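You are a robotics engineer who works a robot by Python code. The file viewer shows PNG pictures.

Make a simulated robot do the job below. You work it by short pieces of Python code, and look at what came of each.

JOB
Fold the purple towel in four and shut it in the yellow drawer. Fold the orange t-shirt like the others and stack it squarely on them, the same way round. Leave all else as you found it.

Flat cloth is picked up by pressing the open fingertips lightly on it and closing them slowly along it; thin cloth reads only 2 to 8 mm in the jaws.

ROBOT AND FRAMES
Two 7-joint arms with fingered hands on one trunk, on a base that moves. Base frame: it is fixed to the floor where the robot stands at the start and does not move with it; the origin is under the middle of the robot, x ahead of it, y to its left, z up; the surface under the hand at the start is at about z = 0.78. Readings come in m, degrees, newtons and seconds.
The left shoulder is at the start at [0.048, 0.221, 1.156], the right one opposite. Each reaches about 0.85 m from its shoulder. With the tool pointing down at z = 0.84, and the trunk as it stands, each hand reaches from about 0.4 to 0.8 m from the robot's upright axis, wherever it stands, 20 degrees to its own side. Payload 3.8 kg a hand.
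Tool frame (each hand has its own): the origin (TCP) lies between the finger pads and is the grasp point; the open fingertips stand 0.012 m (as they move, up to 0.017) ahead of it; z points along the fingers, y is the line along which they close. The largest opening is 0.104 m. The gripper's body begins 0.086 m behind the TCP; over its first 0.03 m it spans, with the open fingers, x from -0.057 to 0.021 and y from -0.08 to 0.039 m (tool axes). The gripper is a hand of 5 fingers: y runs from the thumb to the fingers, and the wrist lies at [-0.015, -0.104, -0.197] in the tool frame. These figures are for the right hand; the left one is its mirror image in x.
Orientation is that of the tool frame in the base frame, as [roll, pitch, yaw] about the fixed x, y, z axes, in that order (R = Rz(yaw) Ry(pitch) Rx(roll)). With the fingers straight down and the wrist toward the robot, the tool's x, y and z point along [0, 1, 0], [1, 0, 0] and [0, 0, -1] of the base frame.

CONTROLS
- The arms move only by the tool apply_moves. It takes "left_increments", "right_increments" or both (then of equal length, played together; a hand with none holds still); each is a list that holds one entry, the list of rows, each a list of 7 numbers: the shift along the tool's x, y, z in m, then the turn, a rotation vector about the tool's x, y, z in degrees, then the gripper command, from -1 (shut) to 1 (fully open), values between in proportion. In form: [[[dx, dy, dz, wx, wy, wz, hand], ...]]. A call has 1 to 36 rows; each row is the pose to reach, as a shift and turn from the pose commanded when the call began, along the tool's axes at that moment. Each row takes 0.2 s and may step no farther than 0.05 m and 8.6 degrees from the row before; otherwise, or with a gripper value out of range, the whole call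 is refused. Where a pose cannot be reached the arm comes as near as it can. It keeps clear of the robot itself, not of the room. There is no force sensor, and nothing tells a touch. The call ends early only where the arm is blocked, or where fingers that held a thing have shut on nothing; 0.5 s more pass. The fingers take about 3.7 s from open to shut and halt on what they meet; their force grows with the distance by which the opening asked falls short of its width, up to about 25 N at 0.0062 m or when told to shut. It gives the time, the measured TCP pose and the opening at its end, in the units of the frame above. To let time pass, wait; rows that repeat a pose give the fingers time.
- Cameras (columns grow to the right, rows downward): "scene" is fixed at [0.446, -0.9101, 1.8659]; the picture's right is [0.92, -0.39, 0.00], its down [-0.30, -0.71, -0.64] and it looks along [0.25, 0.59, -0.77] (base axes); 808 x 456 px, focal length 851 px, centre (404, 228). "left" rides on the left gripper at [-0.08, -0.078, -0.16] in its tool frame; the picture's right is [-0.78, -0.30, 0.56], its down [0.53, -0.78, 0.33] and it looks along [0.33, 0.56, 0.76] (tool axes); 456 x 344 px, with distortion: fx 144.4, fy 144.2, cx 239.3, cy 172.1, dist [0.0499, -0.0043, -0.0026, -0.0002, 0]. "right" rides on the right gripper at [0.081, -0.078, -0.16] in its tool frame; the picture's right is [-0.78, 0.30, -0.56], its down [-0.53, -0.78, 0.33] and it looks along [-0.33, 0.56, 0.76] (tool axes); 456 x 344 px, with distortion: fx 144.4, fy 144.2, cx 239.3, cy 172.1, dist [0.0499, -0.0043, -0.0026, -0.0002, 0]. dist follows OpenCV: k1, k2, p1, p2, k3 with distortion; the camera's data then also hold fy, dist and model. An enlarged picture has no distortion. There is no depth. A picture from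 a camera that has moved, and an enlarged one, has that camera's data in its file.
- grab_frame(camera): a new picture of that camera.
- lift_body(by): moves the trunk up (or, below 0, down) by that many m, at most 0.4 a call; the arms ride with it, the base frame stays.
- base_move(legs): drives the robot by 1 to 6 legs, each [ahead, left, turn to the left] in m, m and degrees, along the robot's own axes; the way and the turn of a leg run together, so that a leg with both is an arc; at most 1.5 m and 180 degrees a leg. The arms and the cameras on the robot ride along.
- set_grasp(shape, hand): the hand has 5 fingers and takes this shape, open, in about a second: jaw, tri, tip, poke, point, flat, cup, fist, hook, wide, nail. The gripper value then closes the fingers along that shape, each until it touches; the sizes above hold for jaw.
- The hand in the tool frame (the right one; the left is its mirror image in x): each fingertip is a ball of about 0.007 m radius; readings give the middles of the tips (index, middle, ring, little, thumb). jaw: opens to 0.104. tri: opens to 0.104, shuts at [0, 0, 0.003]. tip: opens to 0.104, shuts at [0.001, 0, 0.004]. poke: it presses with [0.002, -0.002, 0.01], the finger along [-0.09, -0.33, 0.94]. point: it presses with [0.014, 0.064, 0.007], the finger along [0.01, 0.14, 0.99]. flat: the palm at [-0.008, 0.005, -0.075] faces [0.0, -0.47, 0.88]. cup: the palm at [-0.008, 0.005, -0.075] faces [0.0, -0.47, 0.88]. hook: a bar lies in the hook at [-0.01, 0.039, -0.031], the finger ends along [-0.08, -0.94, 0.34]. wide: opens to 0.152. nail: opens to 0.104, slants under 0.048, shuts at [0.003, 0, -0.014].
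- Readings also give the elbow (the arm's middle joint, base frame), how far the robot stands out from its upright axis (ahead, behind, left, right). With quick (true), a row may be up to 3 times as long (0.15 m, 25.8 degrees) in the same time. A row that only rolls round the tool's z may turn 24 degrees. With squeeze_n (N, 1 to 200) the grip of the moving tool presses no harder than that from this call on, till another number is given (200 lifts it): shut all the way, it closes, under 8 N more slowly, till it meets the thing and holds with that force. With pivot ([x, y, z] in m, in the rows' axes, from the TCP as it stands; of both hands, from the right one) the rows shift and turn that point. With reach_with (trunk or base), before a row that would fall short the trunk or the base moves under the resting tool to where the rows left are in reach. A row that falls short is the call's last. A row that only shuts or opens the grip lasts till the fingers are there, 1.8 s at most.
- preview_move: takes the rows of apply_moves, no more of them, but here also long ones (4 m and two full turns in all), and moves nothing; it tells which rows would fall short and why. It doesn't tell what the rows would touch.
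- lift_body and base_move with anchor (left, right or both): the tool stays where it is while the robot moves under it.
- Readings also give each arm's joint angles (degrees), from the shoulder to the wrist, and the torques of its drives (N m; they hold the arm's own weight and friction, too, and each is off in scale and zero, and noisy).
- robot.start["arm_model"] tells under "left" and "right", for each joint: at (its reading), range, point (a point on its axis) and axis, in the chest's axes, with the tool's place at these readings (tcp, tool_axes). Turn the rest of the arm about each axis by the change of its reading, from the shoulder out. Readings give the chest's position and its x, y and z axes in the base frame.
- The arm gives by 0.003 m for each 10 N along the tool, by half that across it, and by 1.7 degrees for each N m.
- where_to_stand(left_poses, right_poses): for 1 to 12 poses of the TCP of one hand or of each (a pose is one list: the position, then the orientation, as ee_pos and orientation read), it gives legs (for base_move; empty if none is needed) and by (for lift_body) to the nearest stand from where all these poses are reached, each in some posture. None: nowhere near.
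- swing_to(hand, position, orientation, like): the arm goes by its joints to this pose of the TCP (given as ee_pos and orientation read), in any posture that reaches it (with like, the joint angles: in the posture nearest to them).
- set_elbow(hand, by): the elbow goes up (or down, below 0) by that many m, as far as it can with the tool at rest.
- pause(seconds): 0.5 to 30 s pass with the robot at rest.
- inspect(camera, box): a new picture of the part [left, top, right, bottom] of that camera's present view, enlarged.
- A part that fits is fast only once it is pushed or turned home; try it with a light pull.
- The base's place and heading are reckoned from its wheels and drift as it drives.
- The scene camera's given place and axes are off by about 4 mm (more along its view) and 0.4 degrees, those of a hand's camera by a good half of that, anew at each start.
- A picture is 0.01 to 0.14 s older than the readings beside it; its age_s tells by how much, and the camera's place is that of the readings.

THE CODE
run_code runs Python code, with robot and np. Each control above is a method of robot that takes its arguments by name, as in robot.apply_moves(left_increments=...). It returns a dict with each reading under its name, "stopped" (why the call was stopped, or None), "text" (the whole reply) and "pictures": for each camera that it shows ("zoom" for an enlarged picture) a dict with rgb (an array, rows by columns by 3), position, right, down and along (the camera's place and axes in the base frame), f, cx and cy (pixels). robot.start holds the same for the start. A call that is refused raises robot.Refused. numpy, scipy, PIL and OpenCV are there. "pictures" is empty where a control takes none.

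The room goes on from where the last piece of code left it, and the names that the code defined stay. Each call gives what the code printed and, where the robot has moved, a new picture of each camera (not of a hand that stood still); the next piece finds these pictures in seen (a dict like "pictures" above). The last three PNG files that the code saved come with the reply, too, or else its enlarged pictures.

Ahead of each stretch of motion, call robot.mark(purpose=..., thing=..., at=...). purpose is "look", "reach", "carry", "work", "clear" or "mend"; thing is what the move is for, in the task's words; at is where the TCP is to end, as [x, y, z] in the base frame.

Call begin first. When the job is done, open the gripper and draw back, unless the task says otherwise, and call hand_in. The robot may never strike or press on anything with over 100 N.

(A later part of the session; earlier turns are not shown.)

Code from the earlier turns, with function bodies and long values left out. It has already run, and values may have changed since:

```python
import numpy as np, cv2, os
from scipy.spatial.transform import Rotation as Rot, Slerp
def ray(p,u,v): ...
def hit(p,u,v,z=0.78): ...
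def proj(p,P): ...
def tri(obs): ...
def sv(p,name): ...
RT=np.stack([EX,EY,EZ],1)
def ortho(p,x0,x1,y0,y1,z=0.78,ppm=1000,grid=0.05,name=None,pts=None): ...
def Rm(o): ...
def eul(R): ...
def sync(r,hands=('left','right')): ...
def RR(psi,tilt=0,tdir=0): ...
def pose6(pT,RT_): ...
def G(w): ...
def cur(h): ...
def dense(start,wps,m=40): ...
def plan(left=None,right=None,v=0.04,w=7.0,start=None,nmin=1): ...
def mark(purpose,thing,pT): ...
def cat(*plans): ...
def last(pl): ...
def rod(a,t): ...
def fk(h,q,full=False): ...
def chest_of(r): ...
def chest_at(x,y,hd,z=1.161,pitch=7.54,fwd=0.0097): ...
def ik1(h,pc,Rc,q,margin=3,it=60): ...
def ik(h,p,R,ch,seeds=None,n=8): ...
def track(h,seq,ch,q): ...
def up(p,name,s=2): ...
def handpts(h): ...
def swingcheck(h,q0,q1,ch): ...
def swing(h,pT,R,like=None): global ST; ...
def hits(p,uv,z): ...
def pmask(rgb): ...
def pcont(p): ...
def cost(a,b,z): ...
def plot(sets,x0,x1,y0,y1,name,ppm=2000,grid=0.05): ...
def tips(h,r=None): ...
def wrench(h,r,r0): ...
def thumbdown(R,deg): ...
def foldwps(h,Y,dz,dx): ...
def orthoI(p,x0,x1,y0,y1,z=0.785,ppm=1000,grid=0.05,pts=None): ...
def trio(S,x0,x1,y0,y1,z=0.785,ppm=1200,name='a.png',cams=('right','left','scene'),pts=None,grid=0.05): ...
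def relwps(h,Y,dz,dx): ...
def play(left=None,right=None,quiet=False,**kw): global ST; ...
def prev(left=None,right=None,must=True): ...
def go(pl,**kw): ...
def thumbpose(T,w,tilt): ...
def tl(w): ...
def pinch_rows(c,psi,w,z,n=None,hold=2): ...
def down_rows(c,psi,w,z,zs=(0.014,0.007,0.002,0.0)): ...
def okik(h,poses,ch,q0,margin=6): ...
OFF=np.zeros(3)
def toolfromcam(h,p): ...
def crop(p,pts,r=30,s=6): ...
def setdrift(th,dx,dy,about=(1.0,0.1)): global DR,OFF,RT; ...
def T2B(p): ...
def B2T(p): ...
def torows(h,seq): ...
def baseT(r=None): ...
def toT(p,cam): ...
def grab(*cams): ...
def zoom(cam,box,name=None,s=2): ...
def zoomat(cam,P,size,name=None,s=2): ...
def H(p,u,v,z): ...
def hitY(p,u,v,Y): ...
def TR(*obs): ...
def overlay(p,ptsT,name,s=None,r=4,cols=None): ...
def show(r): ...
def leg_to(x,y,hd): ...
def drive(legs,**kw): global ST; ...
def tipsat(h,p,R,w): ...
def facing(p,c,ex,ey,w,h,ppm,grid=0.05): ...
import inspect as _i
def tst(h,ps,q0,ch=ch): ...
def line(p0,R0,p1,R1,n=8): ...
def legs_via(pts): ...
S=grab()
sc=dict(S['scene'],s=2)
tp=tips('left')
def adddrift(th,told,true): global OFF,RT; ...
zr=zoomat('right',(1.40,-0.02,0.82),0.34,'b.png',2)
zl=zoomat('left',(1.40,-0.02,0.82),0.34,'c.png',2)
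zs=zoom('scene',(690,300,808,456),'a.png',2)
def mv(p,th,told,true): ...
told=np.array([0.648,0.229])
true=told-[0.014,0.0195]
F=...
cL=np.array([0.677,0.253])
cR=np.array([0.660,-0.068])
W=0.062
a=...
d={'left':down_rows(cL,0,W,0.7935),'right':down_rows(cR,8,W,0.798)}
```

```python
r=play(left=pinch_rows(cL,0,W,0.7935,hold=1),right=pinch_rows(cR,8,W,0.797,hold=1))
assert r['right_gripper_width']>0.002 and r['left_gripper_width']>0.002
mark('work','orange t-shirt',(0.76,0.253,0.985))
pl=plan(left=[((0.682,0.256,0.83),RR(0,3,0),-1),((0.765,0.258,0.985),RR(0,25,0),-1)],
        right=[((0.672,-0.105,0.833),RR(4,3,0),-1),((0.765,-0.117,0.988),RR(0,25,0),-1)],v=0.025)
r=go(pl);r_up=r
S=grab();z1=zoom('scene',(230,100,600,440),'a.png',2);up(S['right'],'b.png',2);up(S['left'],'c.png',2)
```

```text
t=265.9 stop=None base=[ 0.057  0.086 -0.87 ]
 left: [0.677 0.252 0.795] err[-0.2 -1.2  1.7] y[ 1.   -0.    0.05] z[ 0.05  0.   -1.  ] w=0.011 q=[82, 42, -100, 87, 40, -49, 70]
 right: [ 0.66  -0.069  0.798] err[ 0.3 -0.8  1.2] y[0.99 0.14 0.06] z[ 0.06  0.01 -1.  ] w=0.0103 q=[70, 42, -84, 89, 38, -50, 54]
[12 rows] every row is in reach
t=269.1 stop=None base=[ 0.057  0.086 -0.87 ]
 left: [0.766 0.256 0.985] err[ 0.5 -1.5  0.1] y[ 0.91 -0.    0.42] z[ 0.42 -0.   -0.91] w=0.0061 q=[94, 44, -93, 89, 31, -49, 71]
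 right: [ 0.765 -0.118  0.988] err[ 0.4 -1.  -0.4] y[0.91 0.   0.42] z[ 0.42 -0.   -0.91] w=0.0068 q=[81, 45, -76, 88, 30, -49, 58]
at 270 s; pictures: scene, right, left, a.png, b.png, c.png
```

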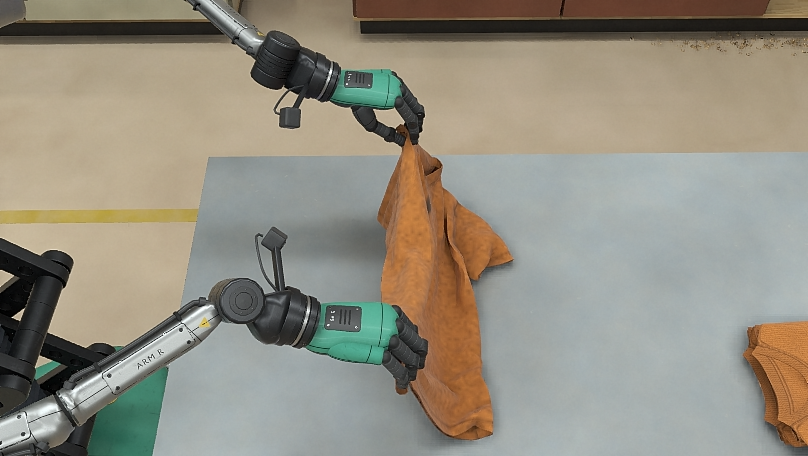

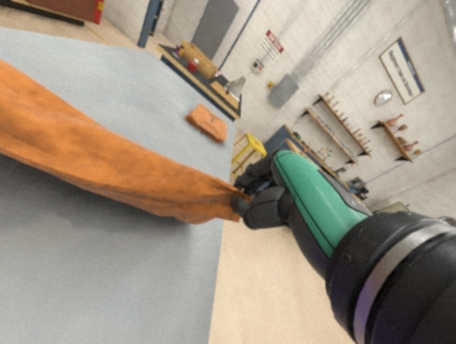

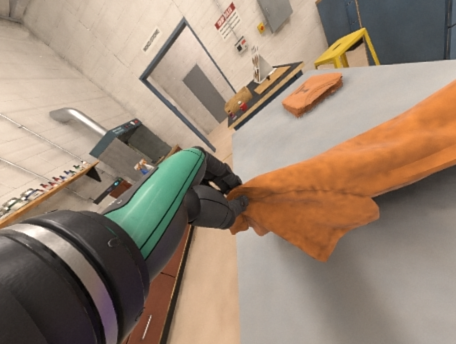

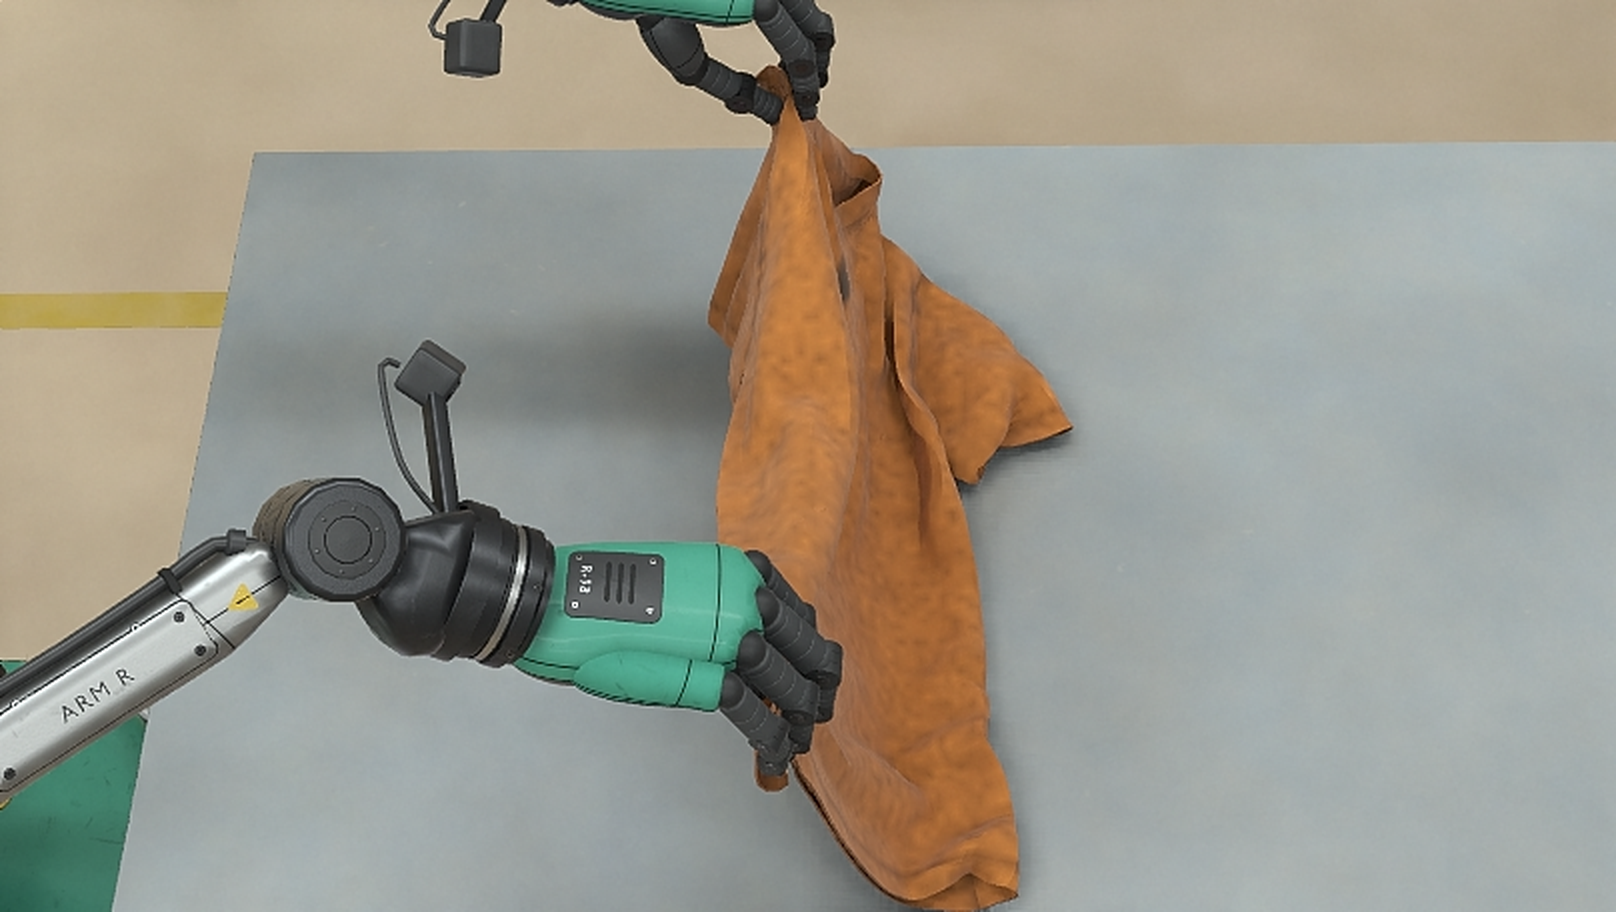

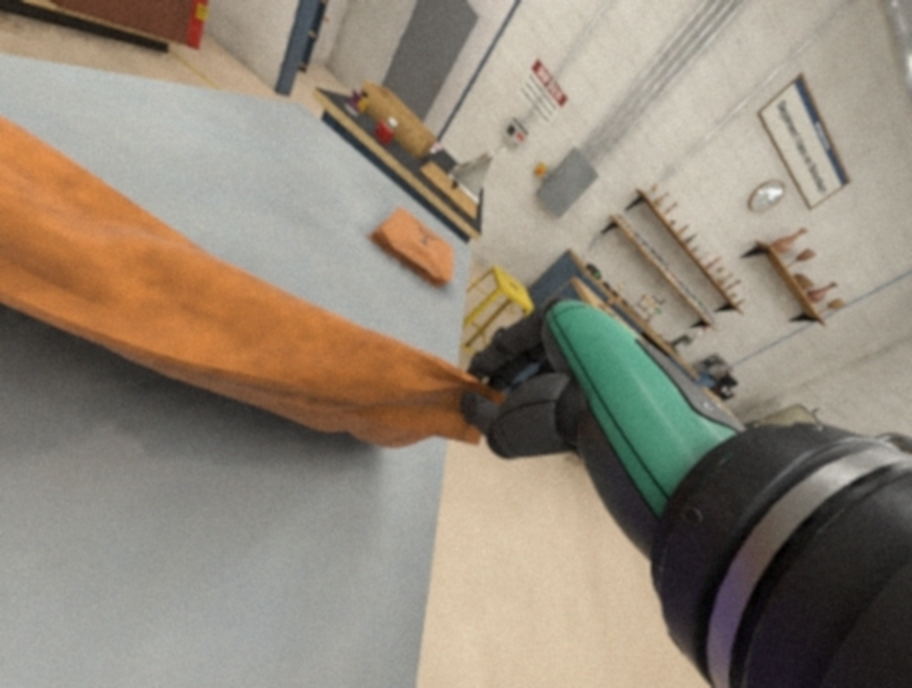

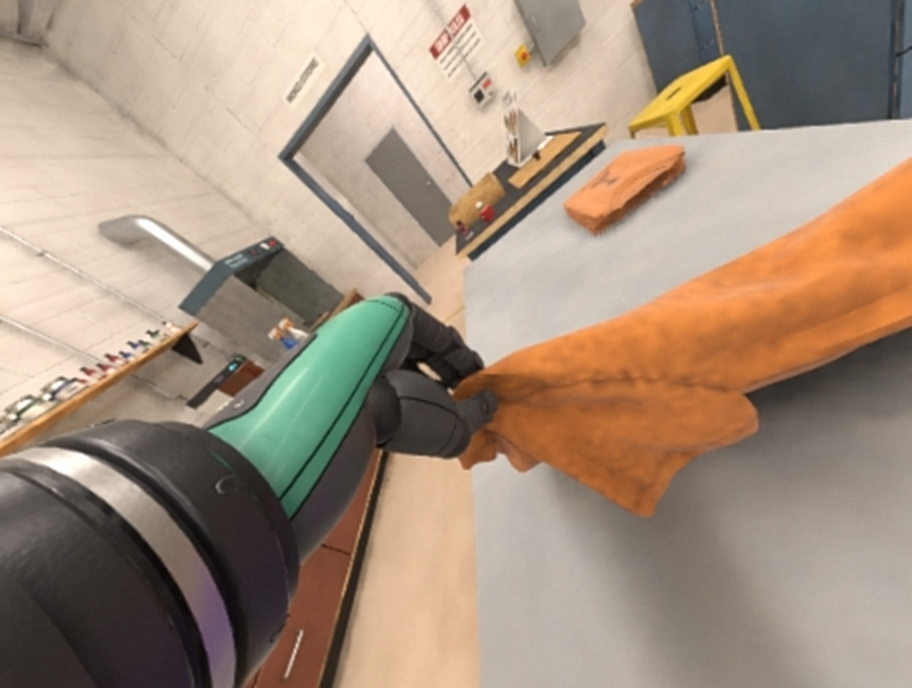

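```python
Sl=dict(S['left'],s=2);Sr=dict(S['right'],s=2)
print('cuff',TR((Sl,648,515),(z1,709,320)))
print('armpit',[hitY(Sl,745,393,y) for y in(0.10,0.12,0.14)])
print('cuff low',[hitY(Sl,757,430,y) for y in(0.10,0.12,0.14)])
# the free edge seen by both hand cameras
for y in(0.0,0.03,0.06):
    A=[hitY(Sl,u,v,y) for u,v in((830,360),(870,343),(910,326))];B=[hitY(Sr,u,v,y) for u,v in((2,305),(60,326),(120,352),(200,388))]
    print(y,A,B)
z2=zoom('left',(220,60,456,290),'b.png',2);z3=zoom('right',(0,40,260,260),'c.png',2)
```

```text
cuff (array([0.727, 0.217, 0.849]), 0.002)
armpit [array([0.823, 0.1  , 0.786]), array([0.772, 0.12 , 0.867]), array([0.72 , 0.14 , 0.949])]
cuff low [array([0.832, 0.1  , 0.703]), array([0.778, 0.12 , 0.806]), array([0.724, 0.14 , 0.909])]
0.0 [array([0.876, 0.   , 0.699]), array([0.837, 0.   , 0.762]), array([0.811, 0.   , 0.804])] [array([0.663, 0.   , 1.044]), array([0.67 , 0.   , 1.035]), array([0.68 , 0.   , 1.019]), array([0.715, 0.   , 0.963])]
0.03 [array([0.834, 0.03 , 0.766]), array([0.801, 0.03 , 0.819]), array([0.779, 0.03 , 0.854])] [array([0.691, 0.03 , 1.   ]), array([0.702, 0.03 , 0.985]), array([0.721, 0.03 , 0.955]), array([0.783, 0.03 , 0.855])]
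0.06 [array([0.791, 0.06 , 0.834]), array([0.765, 0.06 , 0.876]), array([0.748, 0.06 , 0.904])] [array([0.719, 0.06 , 0.957]), array([0.735, 0.06 , 0.934]), array([0.762, 0.06 , 0.891]), array([0.852, 0.06 , 0.748])]
at 270 s; pictures: b.png, c.png
```

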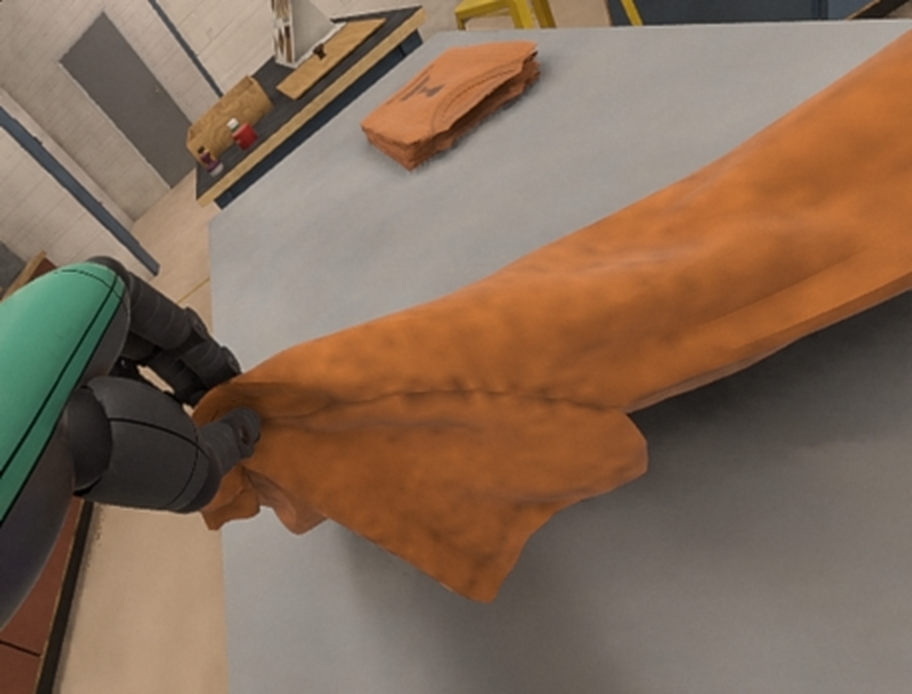

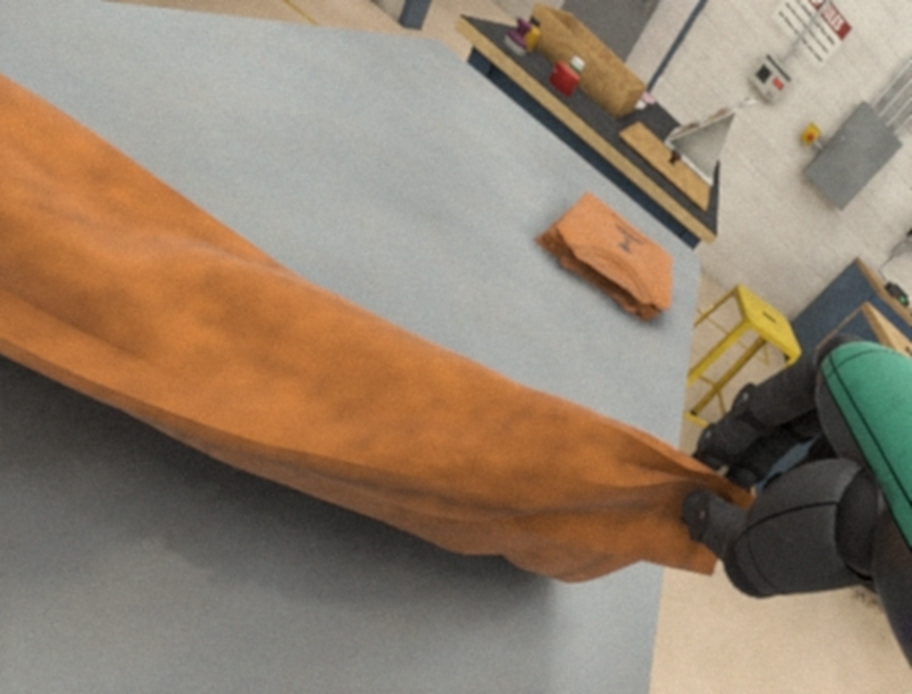

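```python
mark('work','orange t-shirt',(0.555,0.268,0.812))
p0=plan(left=[((0.785,0.272,0.925),RR(0,38,0),-1)],right=[((0.785,-0.120,0.928),RR(0,38,0),-1)],v=0.025)
p1=plan(left=[((0.66,0.272,0.858),RR(0,40,0),-1),((0.555,0.272,0.812),RR(0,40,0),-1)],right=[((0.66,-0.120,0.861),RR(0,40,0),-1),((0.555,-0.120,0.815),RR(0,40,0),-1)],v=0.02,start=last(p0))
prev(**cat(p0,p1))
r=play(**p0)
print(wrench('left',r,r_up),wrench('right',r,r_up))
S=grab();z1=zoom('scene',(230,100,600,440),'a.png',2);z2=zoom('left',(220,60,456,290),'b.png',2);z3=zoom('right',(0,40,260,260),'c.png',2)
```

```text
[19 rows] every row is in reach
t=272.0 stop=None base=[ 0.057  0.086 -0.87 ]
 left: [0.785 0.272 0.925] err[-0.3 -0.1  0.3] y[0.79 0.   0.61] z[ 0.61  0.   -0.79] w=0.0061 q=[81, 44, -92, 85, -3, -42, 94]
 right: [ 0.785 -0.121  0.927] err[ 0.3 -0.6 -1.2] y[ 0.79 -0.    0.62] z[ 0.62 -0.   -0.79] w=0.0065 q=[67, 42, -72, 83, -3, -38, 79]
[10.6 -3.3 -3.9] [10.5  2.2 -3.3]
at 273 s; pictures: scene, right, left, a.png, b.png, c.png
```

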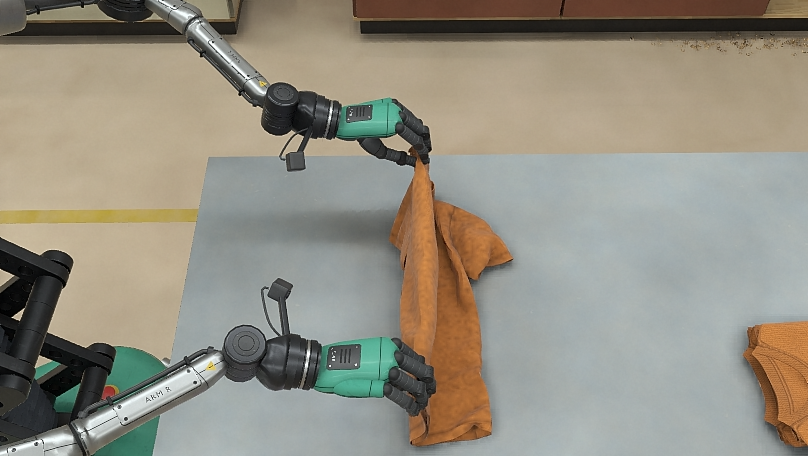

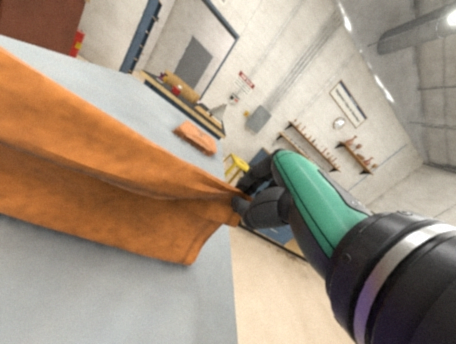

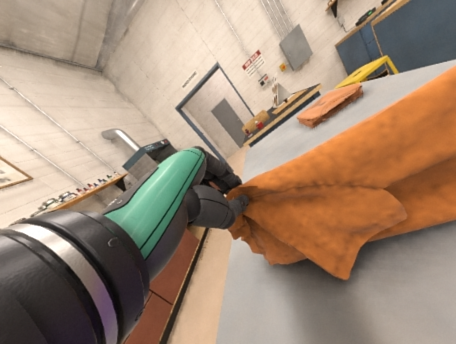

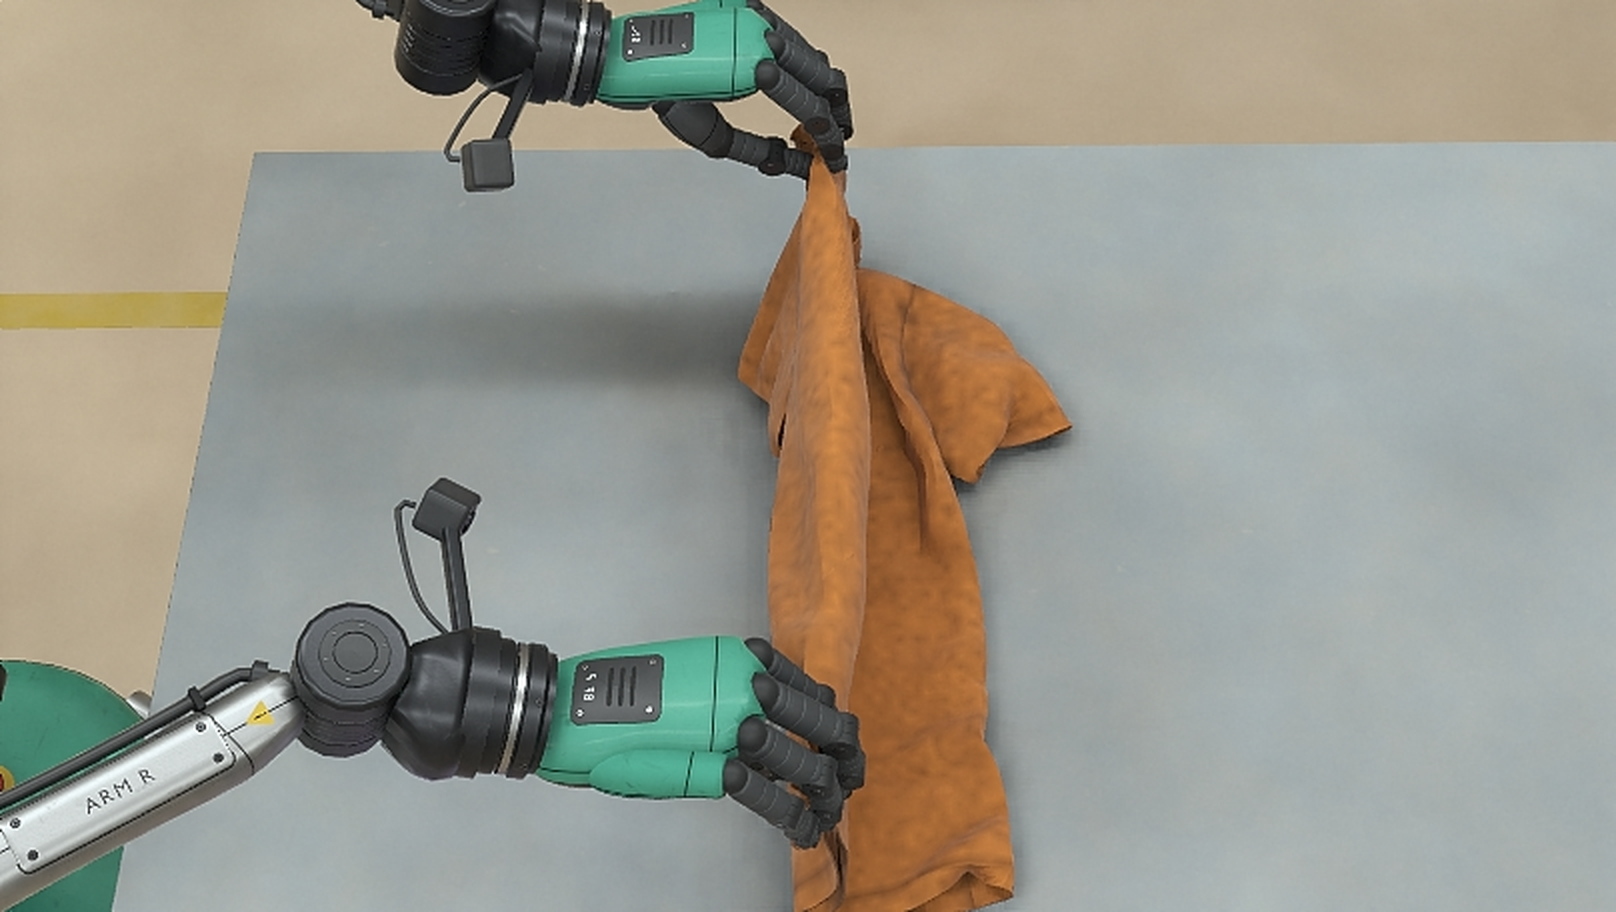

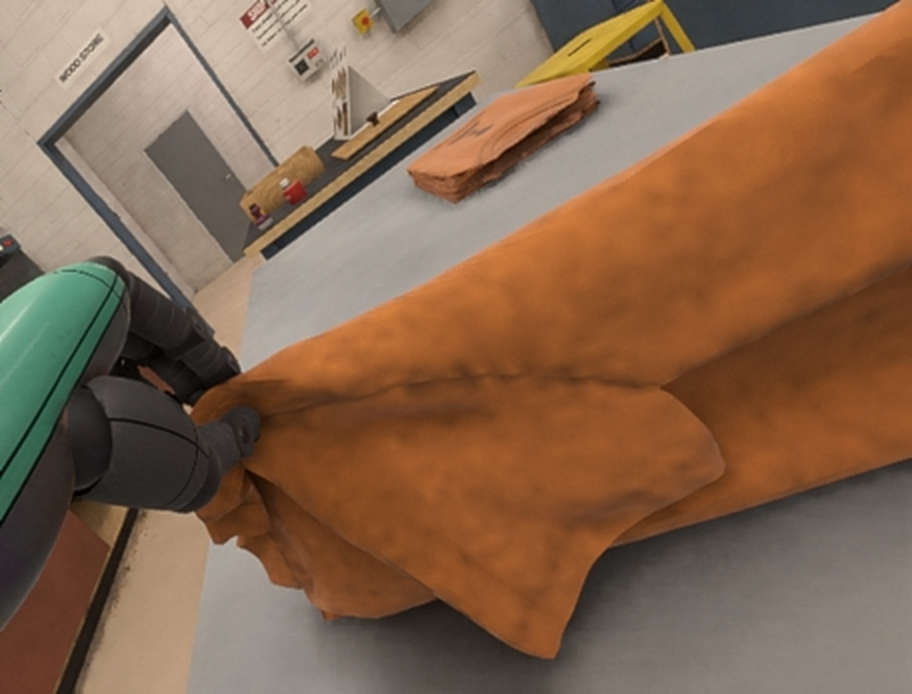

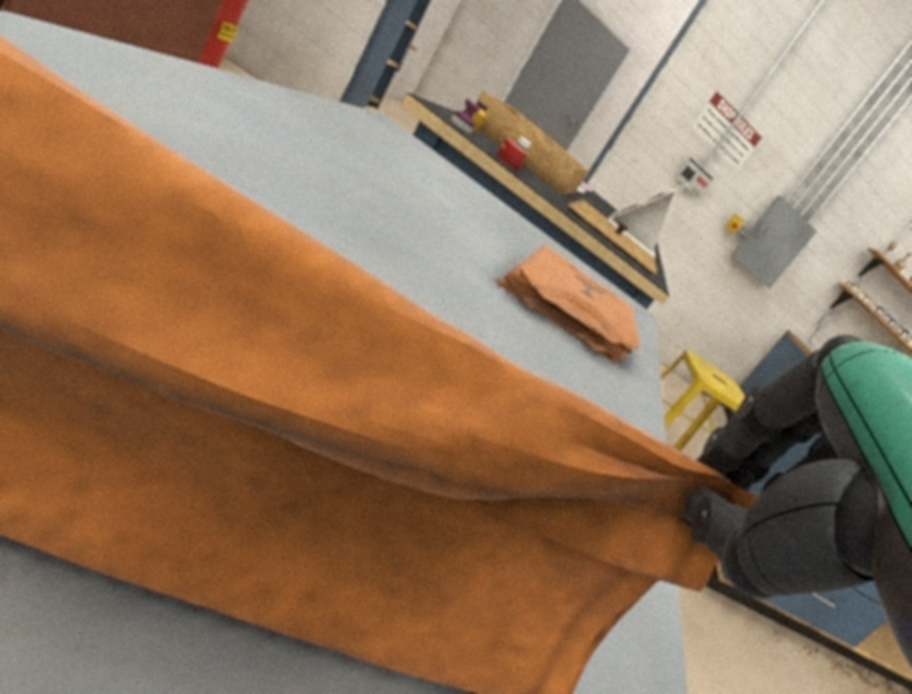

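```python
r=play(**p1)
S=grab();z1=zoom('scene',(170,150,560,456),'a.png',2);z2=zoom('left',(200,40,456,290),'b.png',2);z3=zoom('right',(0,20,280,260),'c.png',2)
```

```text
t=277.5 stop=None base=[ 0.057  0.086 -0.87 ]
 left: [0.555 0.272 0.813] err[-0.3  0.2  0.7] y[0.77 0.   0.64] z[ 0.64 -0.   -0.77] w=0.0061 q=[57, 62, -99, 120, -38, -67, 113]
 right: [ 0.555 -0.121  0.814] err[ 0.1 -0.6 -0.8] y[ 0.77 -0.    0.64] z[ 0.64 -0.   -0.77] w=0.0061 q=[37, 63, -76, 119, -41, -58, 107]
at 278 s; pictures: scene, right, left, a.png, b.png, c.png
```

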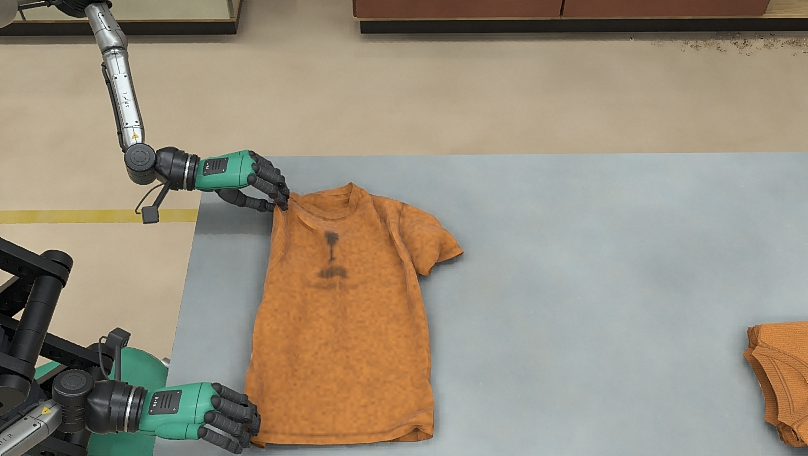

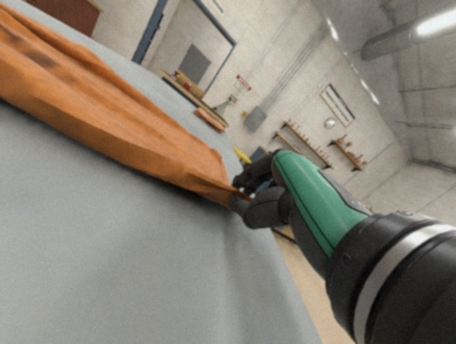

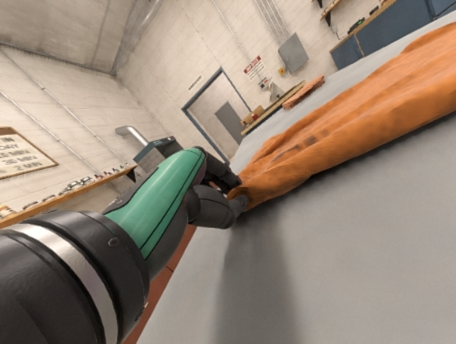

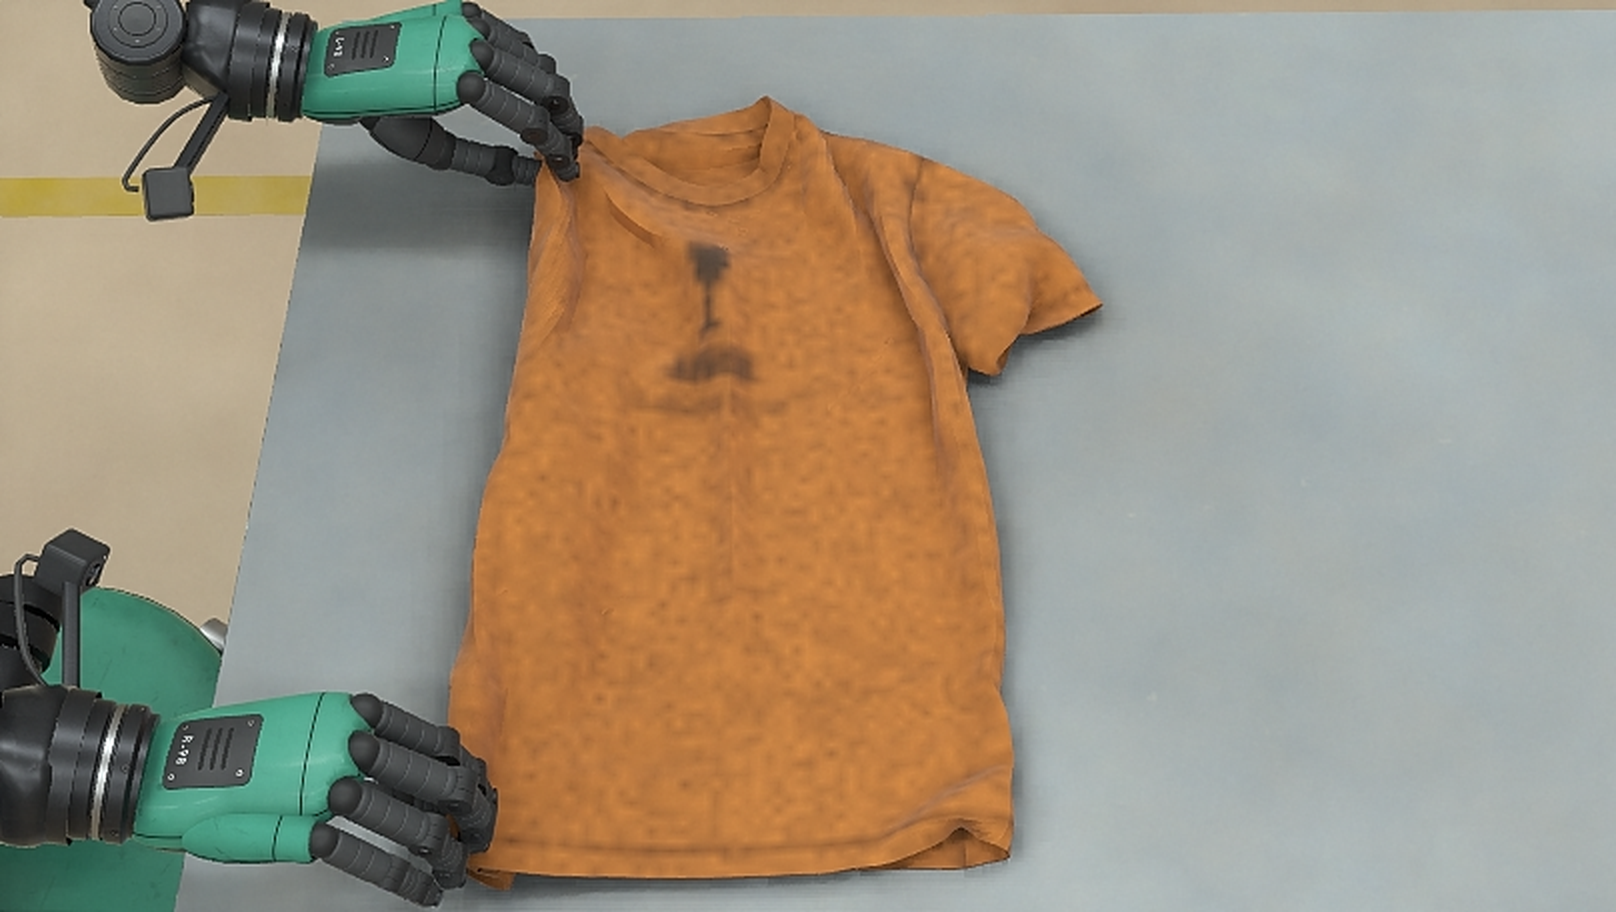

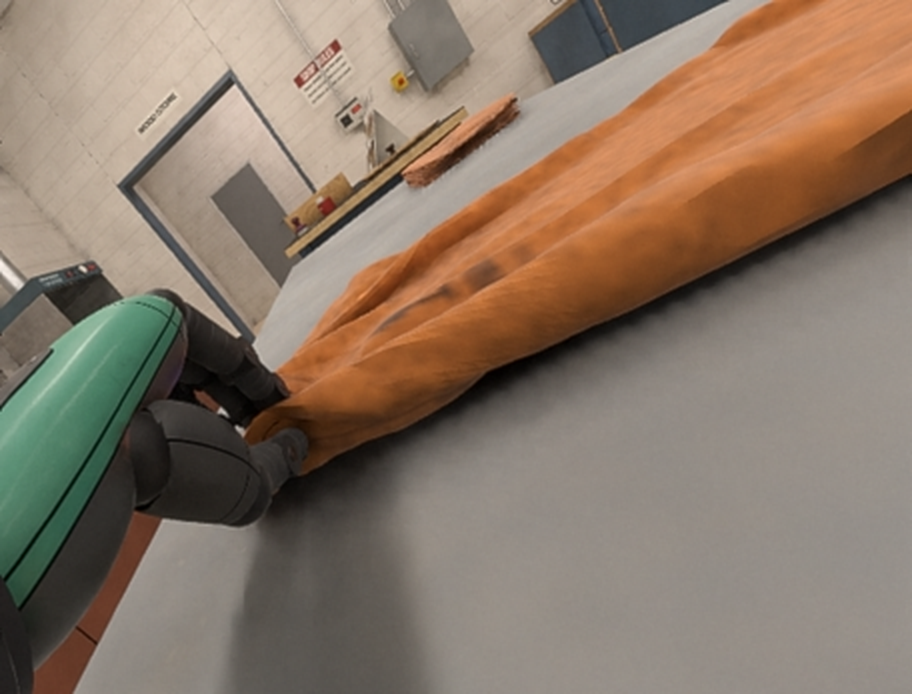

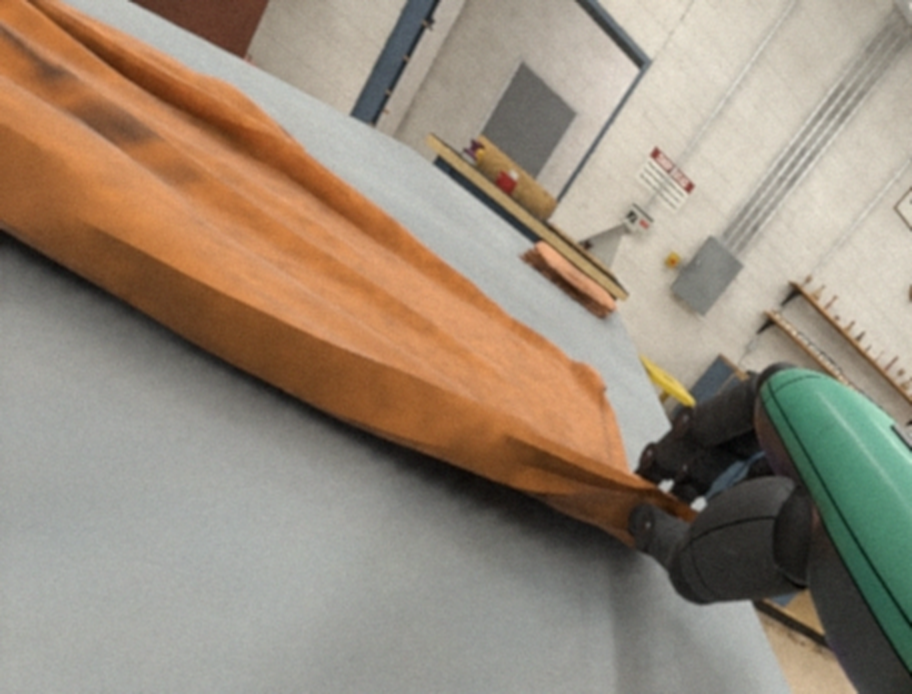

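```python
mark('clear','orange t-shirt',(0.515,0.27,0.83))
def rel(h,dy):
    p,R=cur(h);y=R[:,1];p=p+[0,dy,0]
    return [(p+[0,0,-0.003],R,-1),(p+y*0.006+[0,0,-0.003],R,G(0.024)),(p+y*0.006+[-0.015,0,-0.002],R,G(0.026)),(p+y*0.006+[-0.035,0,0.004],R,G(0.028))]
a={'left':rel('left',-0.004),'right':rel('right',0.004)}
b=plan(left=[((0.53,0.27,0.865),RR(0,28,0),G(0.04)),((0.66,0.275,0.90),RR(0,8,0),G(W)),((0.735,0.275,0.885),RR(0),G(W))],
       right=[((0.53,-0.115,0.865),RR(0,28,0),G(0.04)),((0.66,-0.11,0.90),RR(0,8,0),G(W)),((0.735,-0.11,0.885),RR(0),G(W))],start=last(a),v=0.04)
prev(**cat(a,b))
r=play(**a,quiet=True)
mark('reach','orange t-shirt',(0.74,0.275,0.795))
r=play(**b)
S=grab();z1=zoom('scene',(190,150,560,456),'a.png',2)
trio(S,0.48,0.92,-0.18,0.38,z=0.795,ppm=1200,name='b.png')
```

```text
[13 rows] every row is in reach
t=281.4 stop=None base=[ 0.057  0.086 -0.87 ]
 left: [0.735 0.274 0.887] err[-0.4 -0.7  2. ] y[1. 0. 0.] z[ 0. -0. -1.] w=0.0616 q=[87, 38, -88, 75, 57, -56, 47]
 right: [ 0.735 -0.11   0.885] err[0.5 0.2 0.2] y[1. 0. 0.] z[ 0.    0.01 -1.  ] w=0.0616 q=[74, 34, -67, 72, 48, -62, 37]
at 281 s; pictures: scene, right, left, a.png, b.png
```

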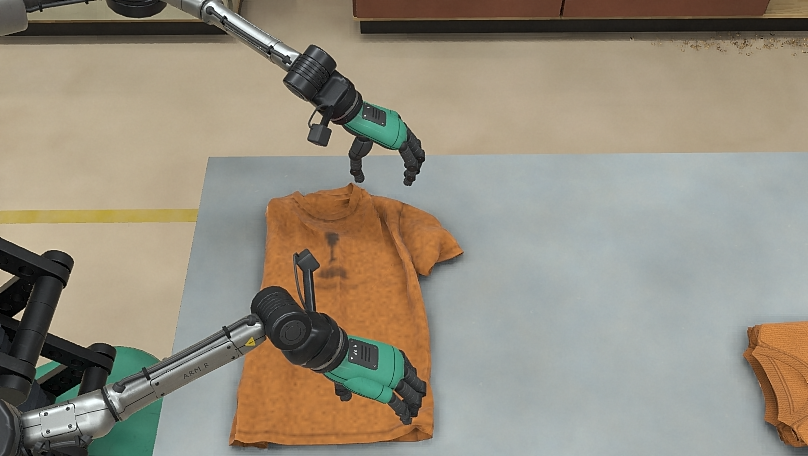

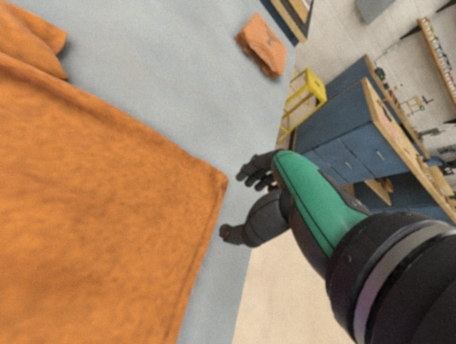

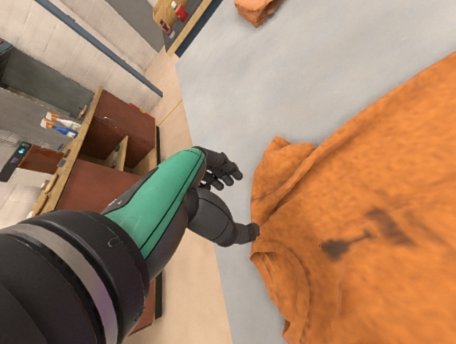

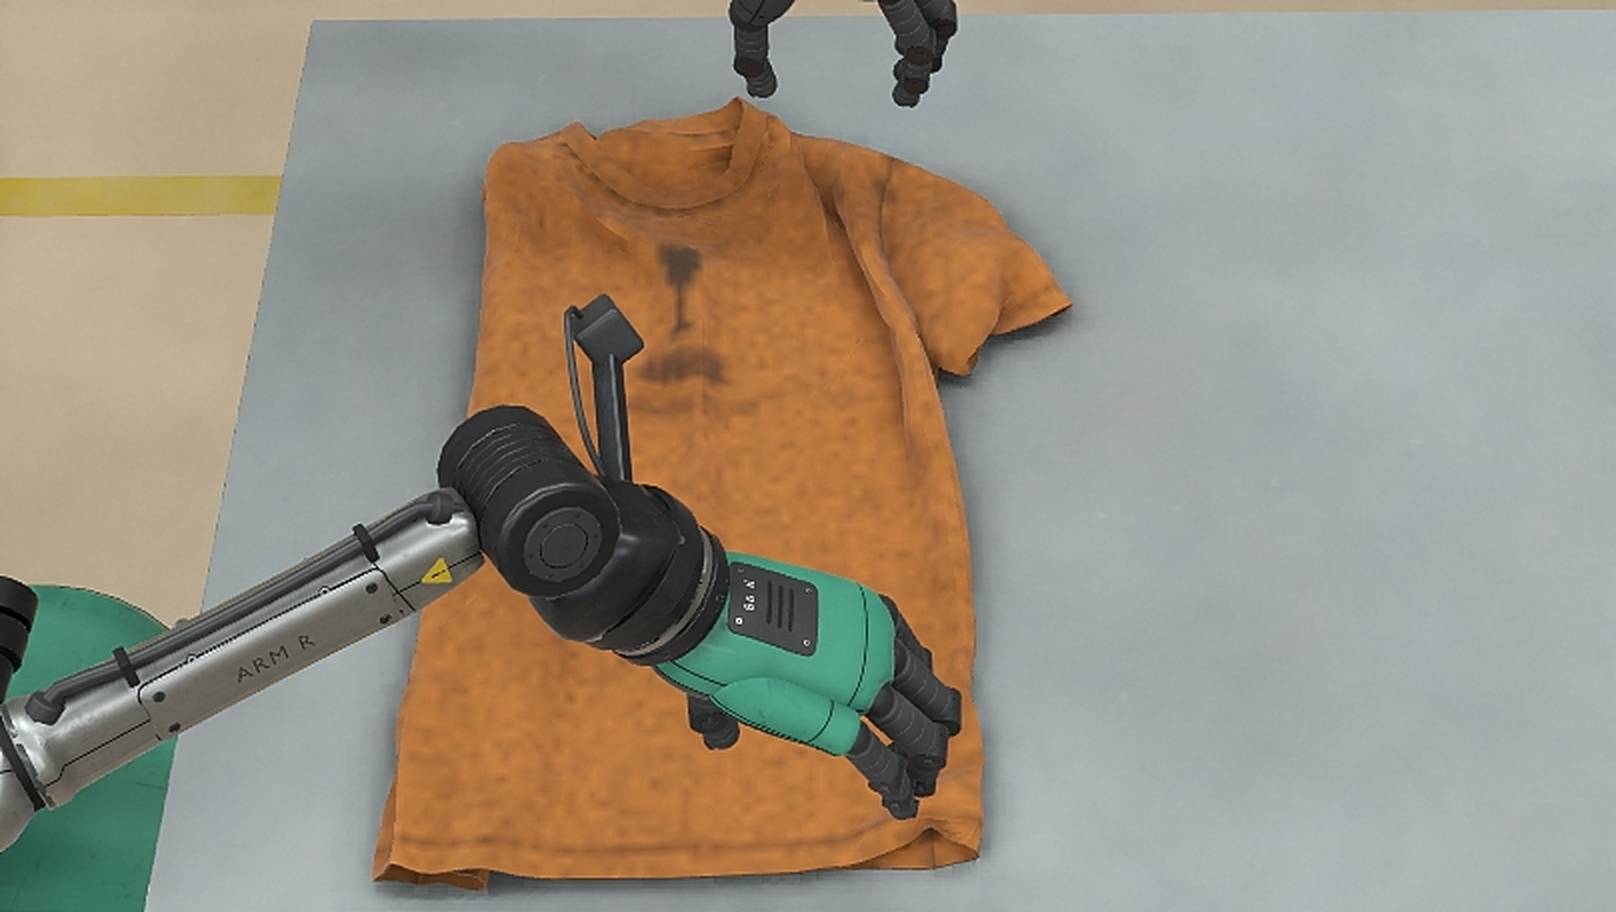

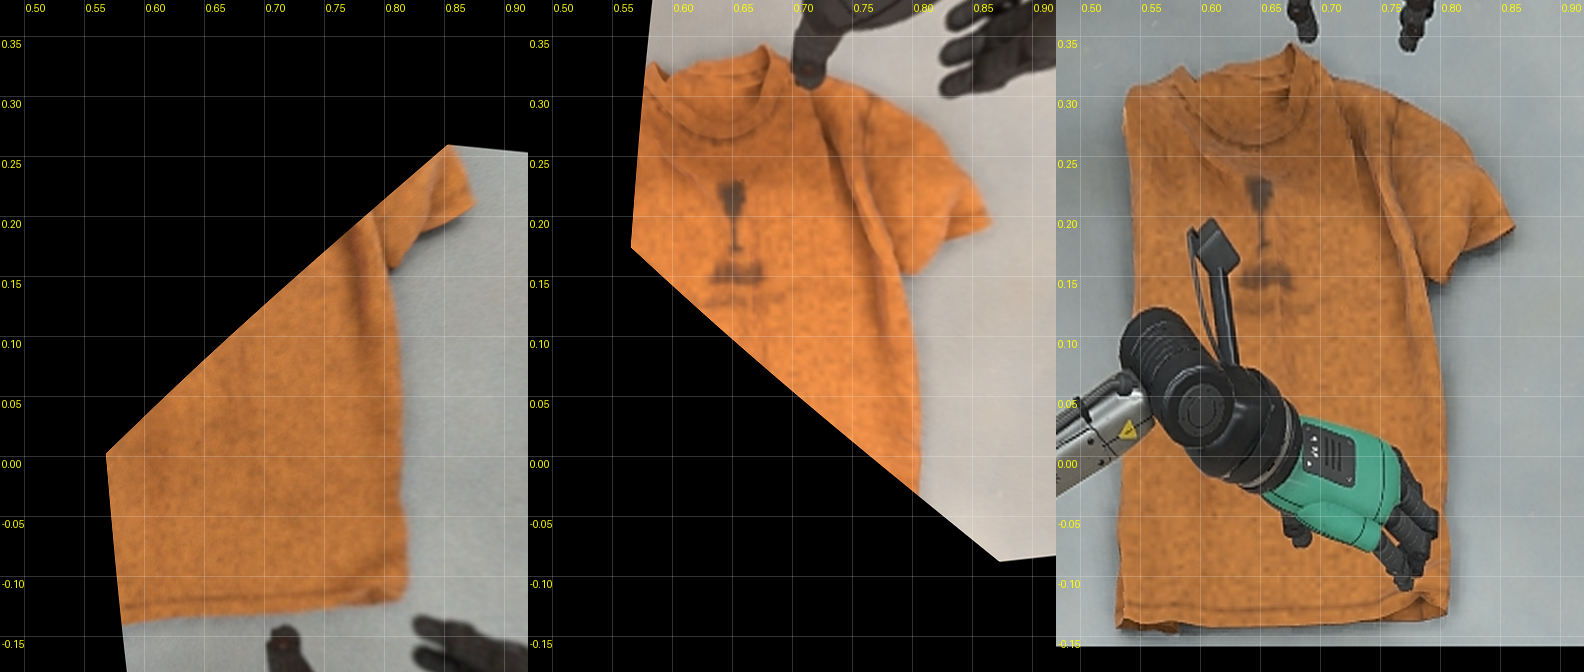

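```python
cL=np.array([0.736,0.276]);cR=np.array([0.731,-0.111])
a=plan(left=[((*cL,0.824),thumbdown(RR(0),1.5),G(W))],right=[((*cR,0.828),thumbdown(RR(2),1.5),G(W))],v=0.035)
d={'left':down_rows(cL,0,W,0.7935),'right':down_rows(cR,2,W,0.797)}
r=go(cat(a,d))
z1=zoom('scene',(190,150,560,456),'a.png',2)
zoomat('right',(*cR,0.79),0.22,'b.png',2);zoomat('left',(*cL,0.79),0.22,'c.png',2)
```

```text
[7 rows] every row is in reach
t=283.2 stop=None base=[ 0.057  0.086 -0.87 ]
 left: [0.736 0.276 0.796] err[-0.3 -0.1  2.3] y[1.   0.   0.02] z[ 0.02  0.   -1.  ] w=0.0616 q=[78, 34, -89, 67, 50, -46, 50]
 right: [ 0.732 -0.111  0.8  ] err[ 0.9 -0.4  2.6] y[1.   0.03 0.03] z[ 0.03  0.   -1.  ] w=0.0616 q=[67, 32, -70, 66, 44, -50, 38]
at 283 s; pictures: scene, right, left, a.png, b.png, c.png
```

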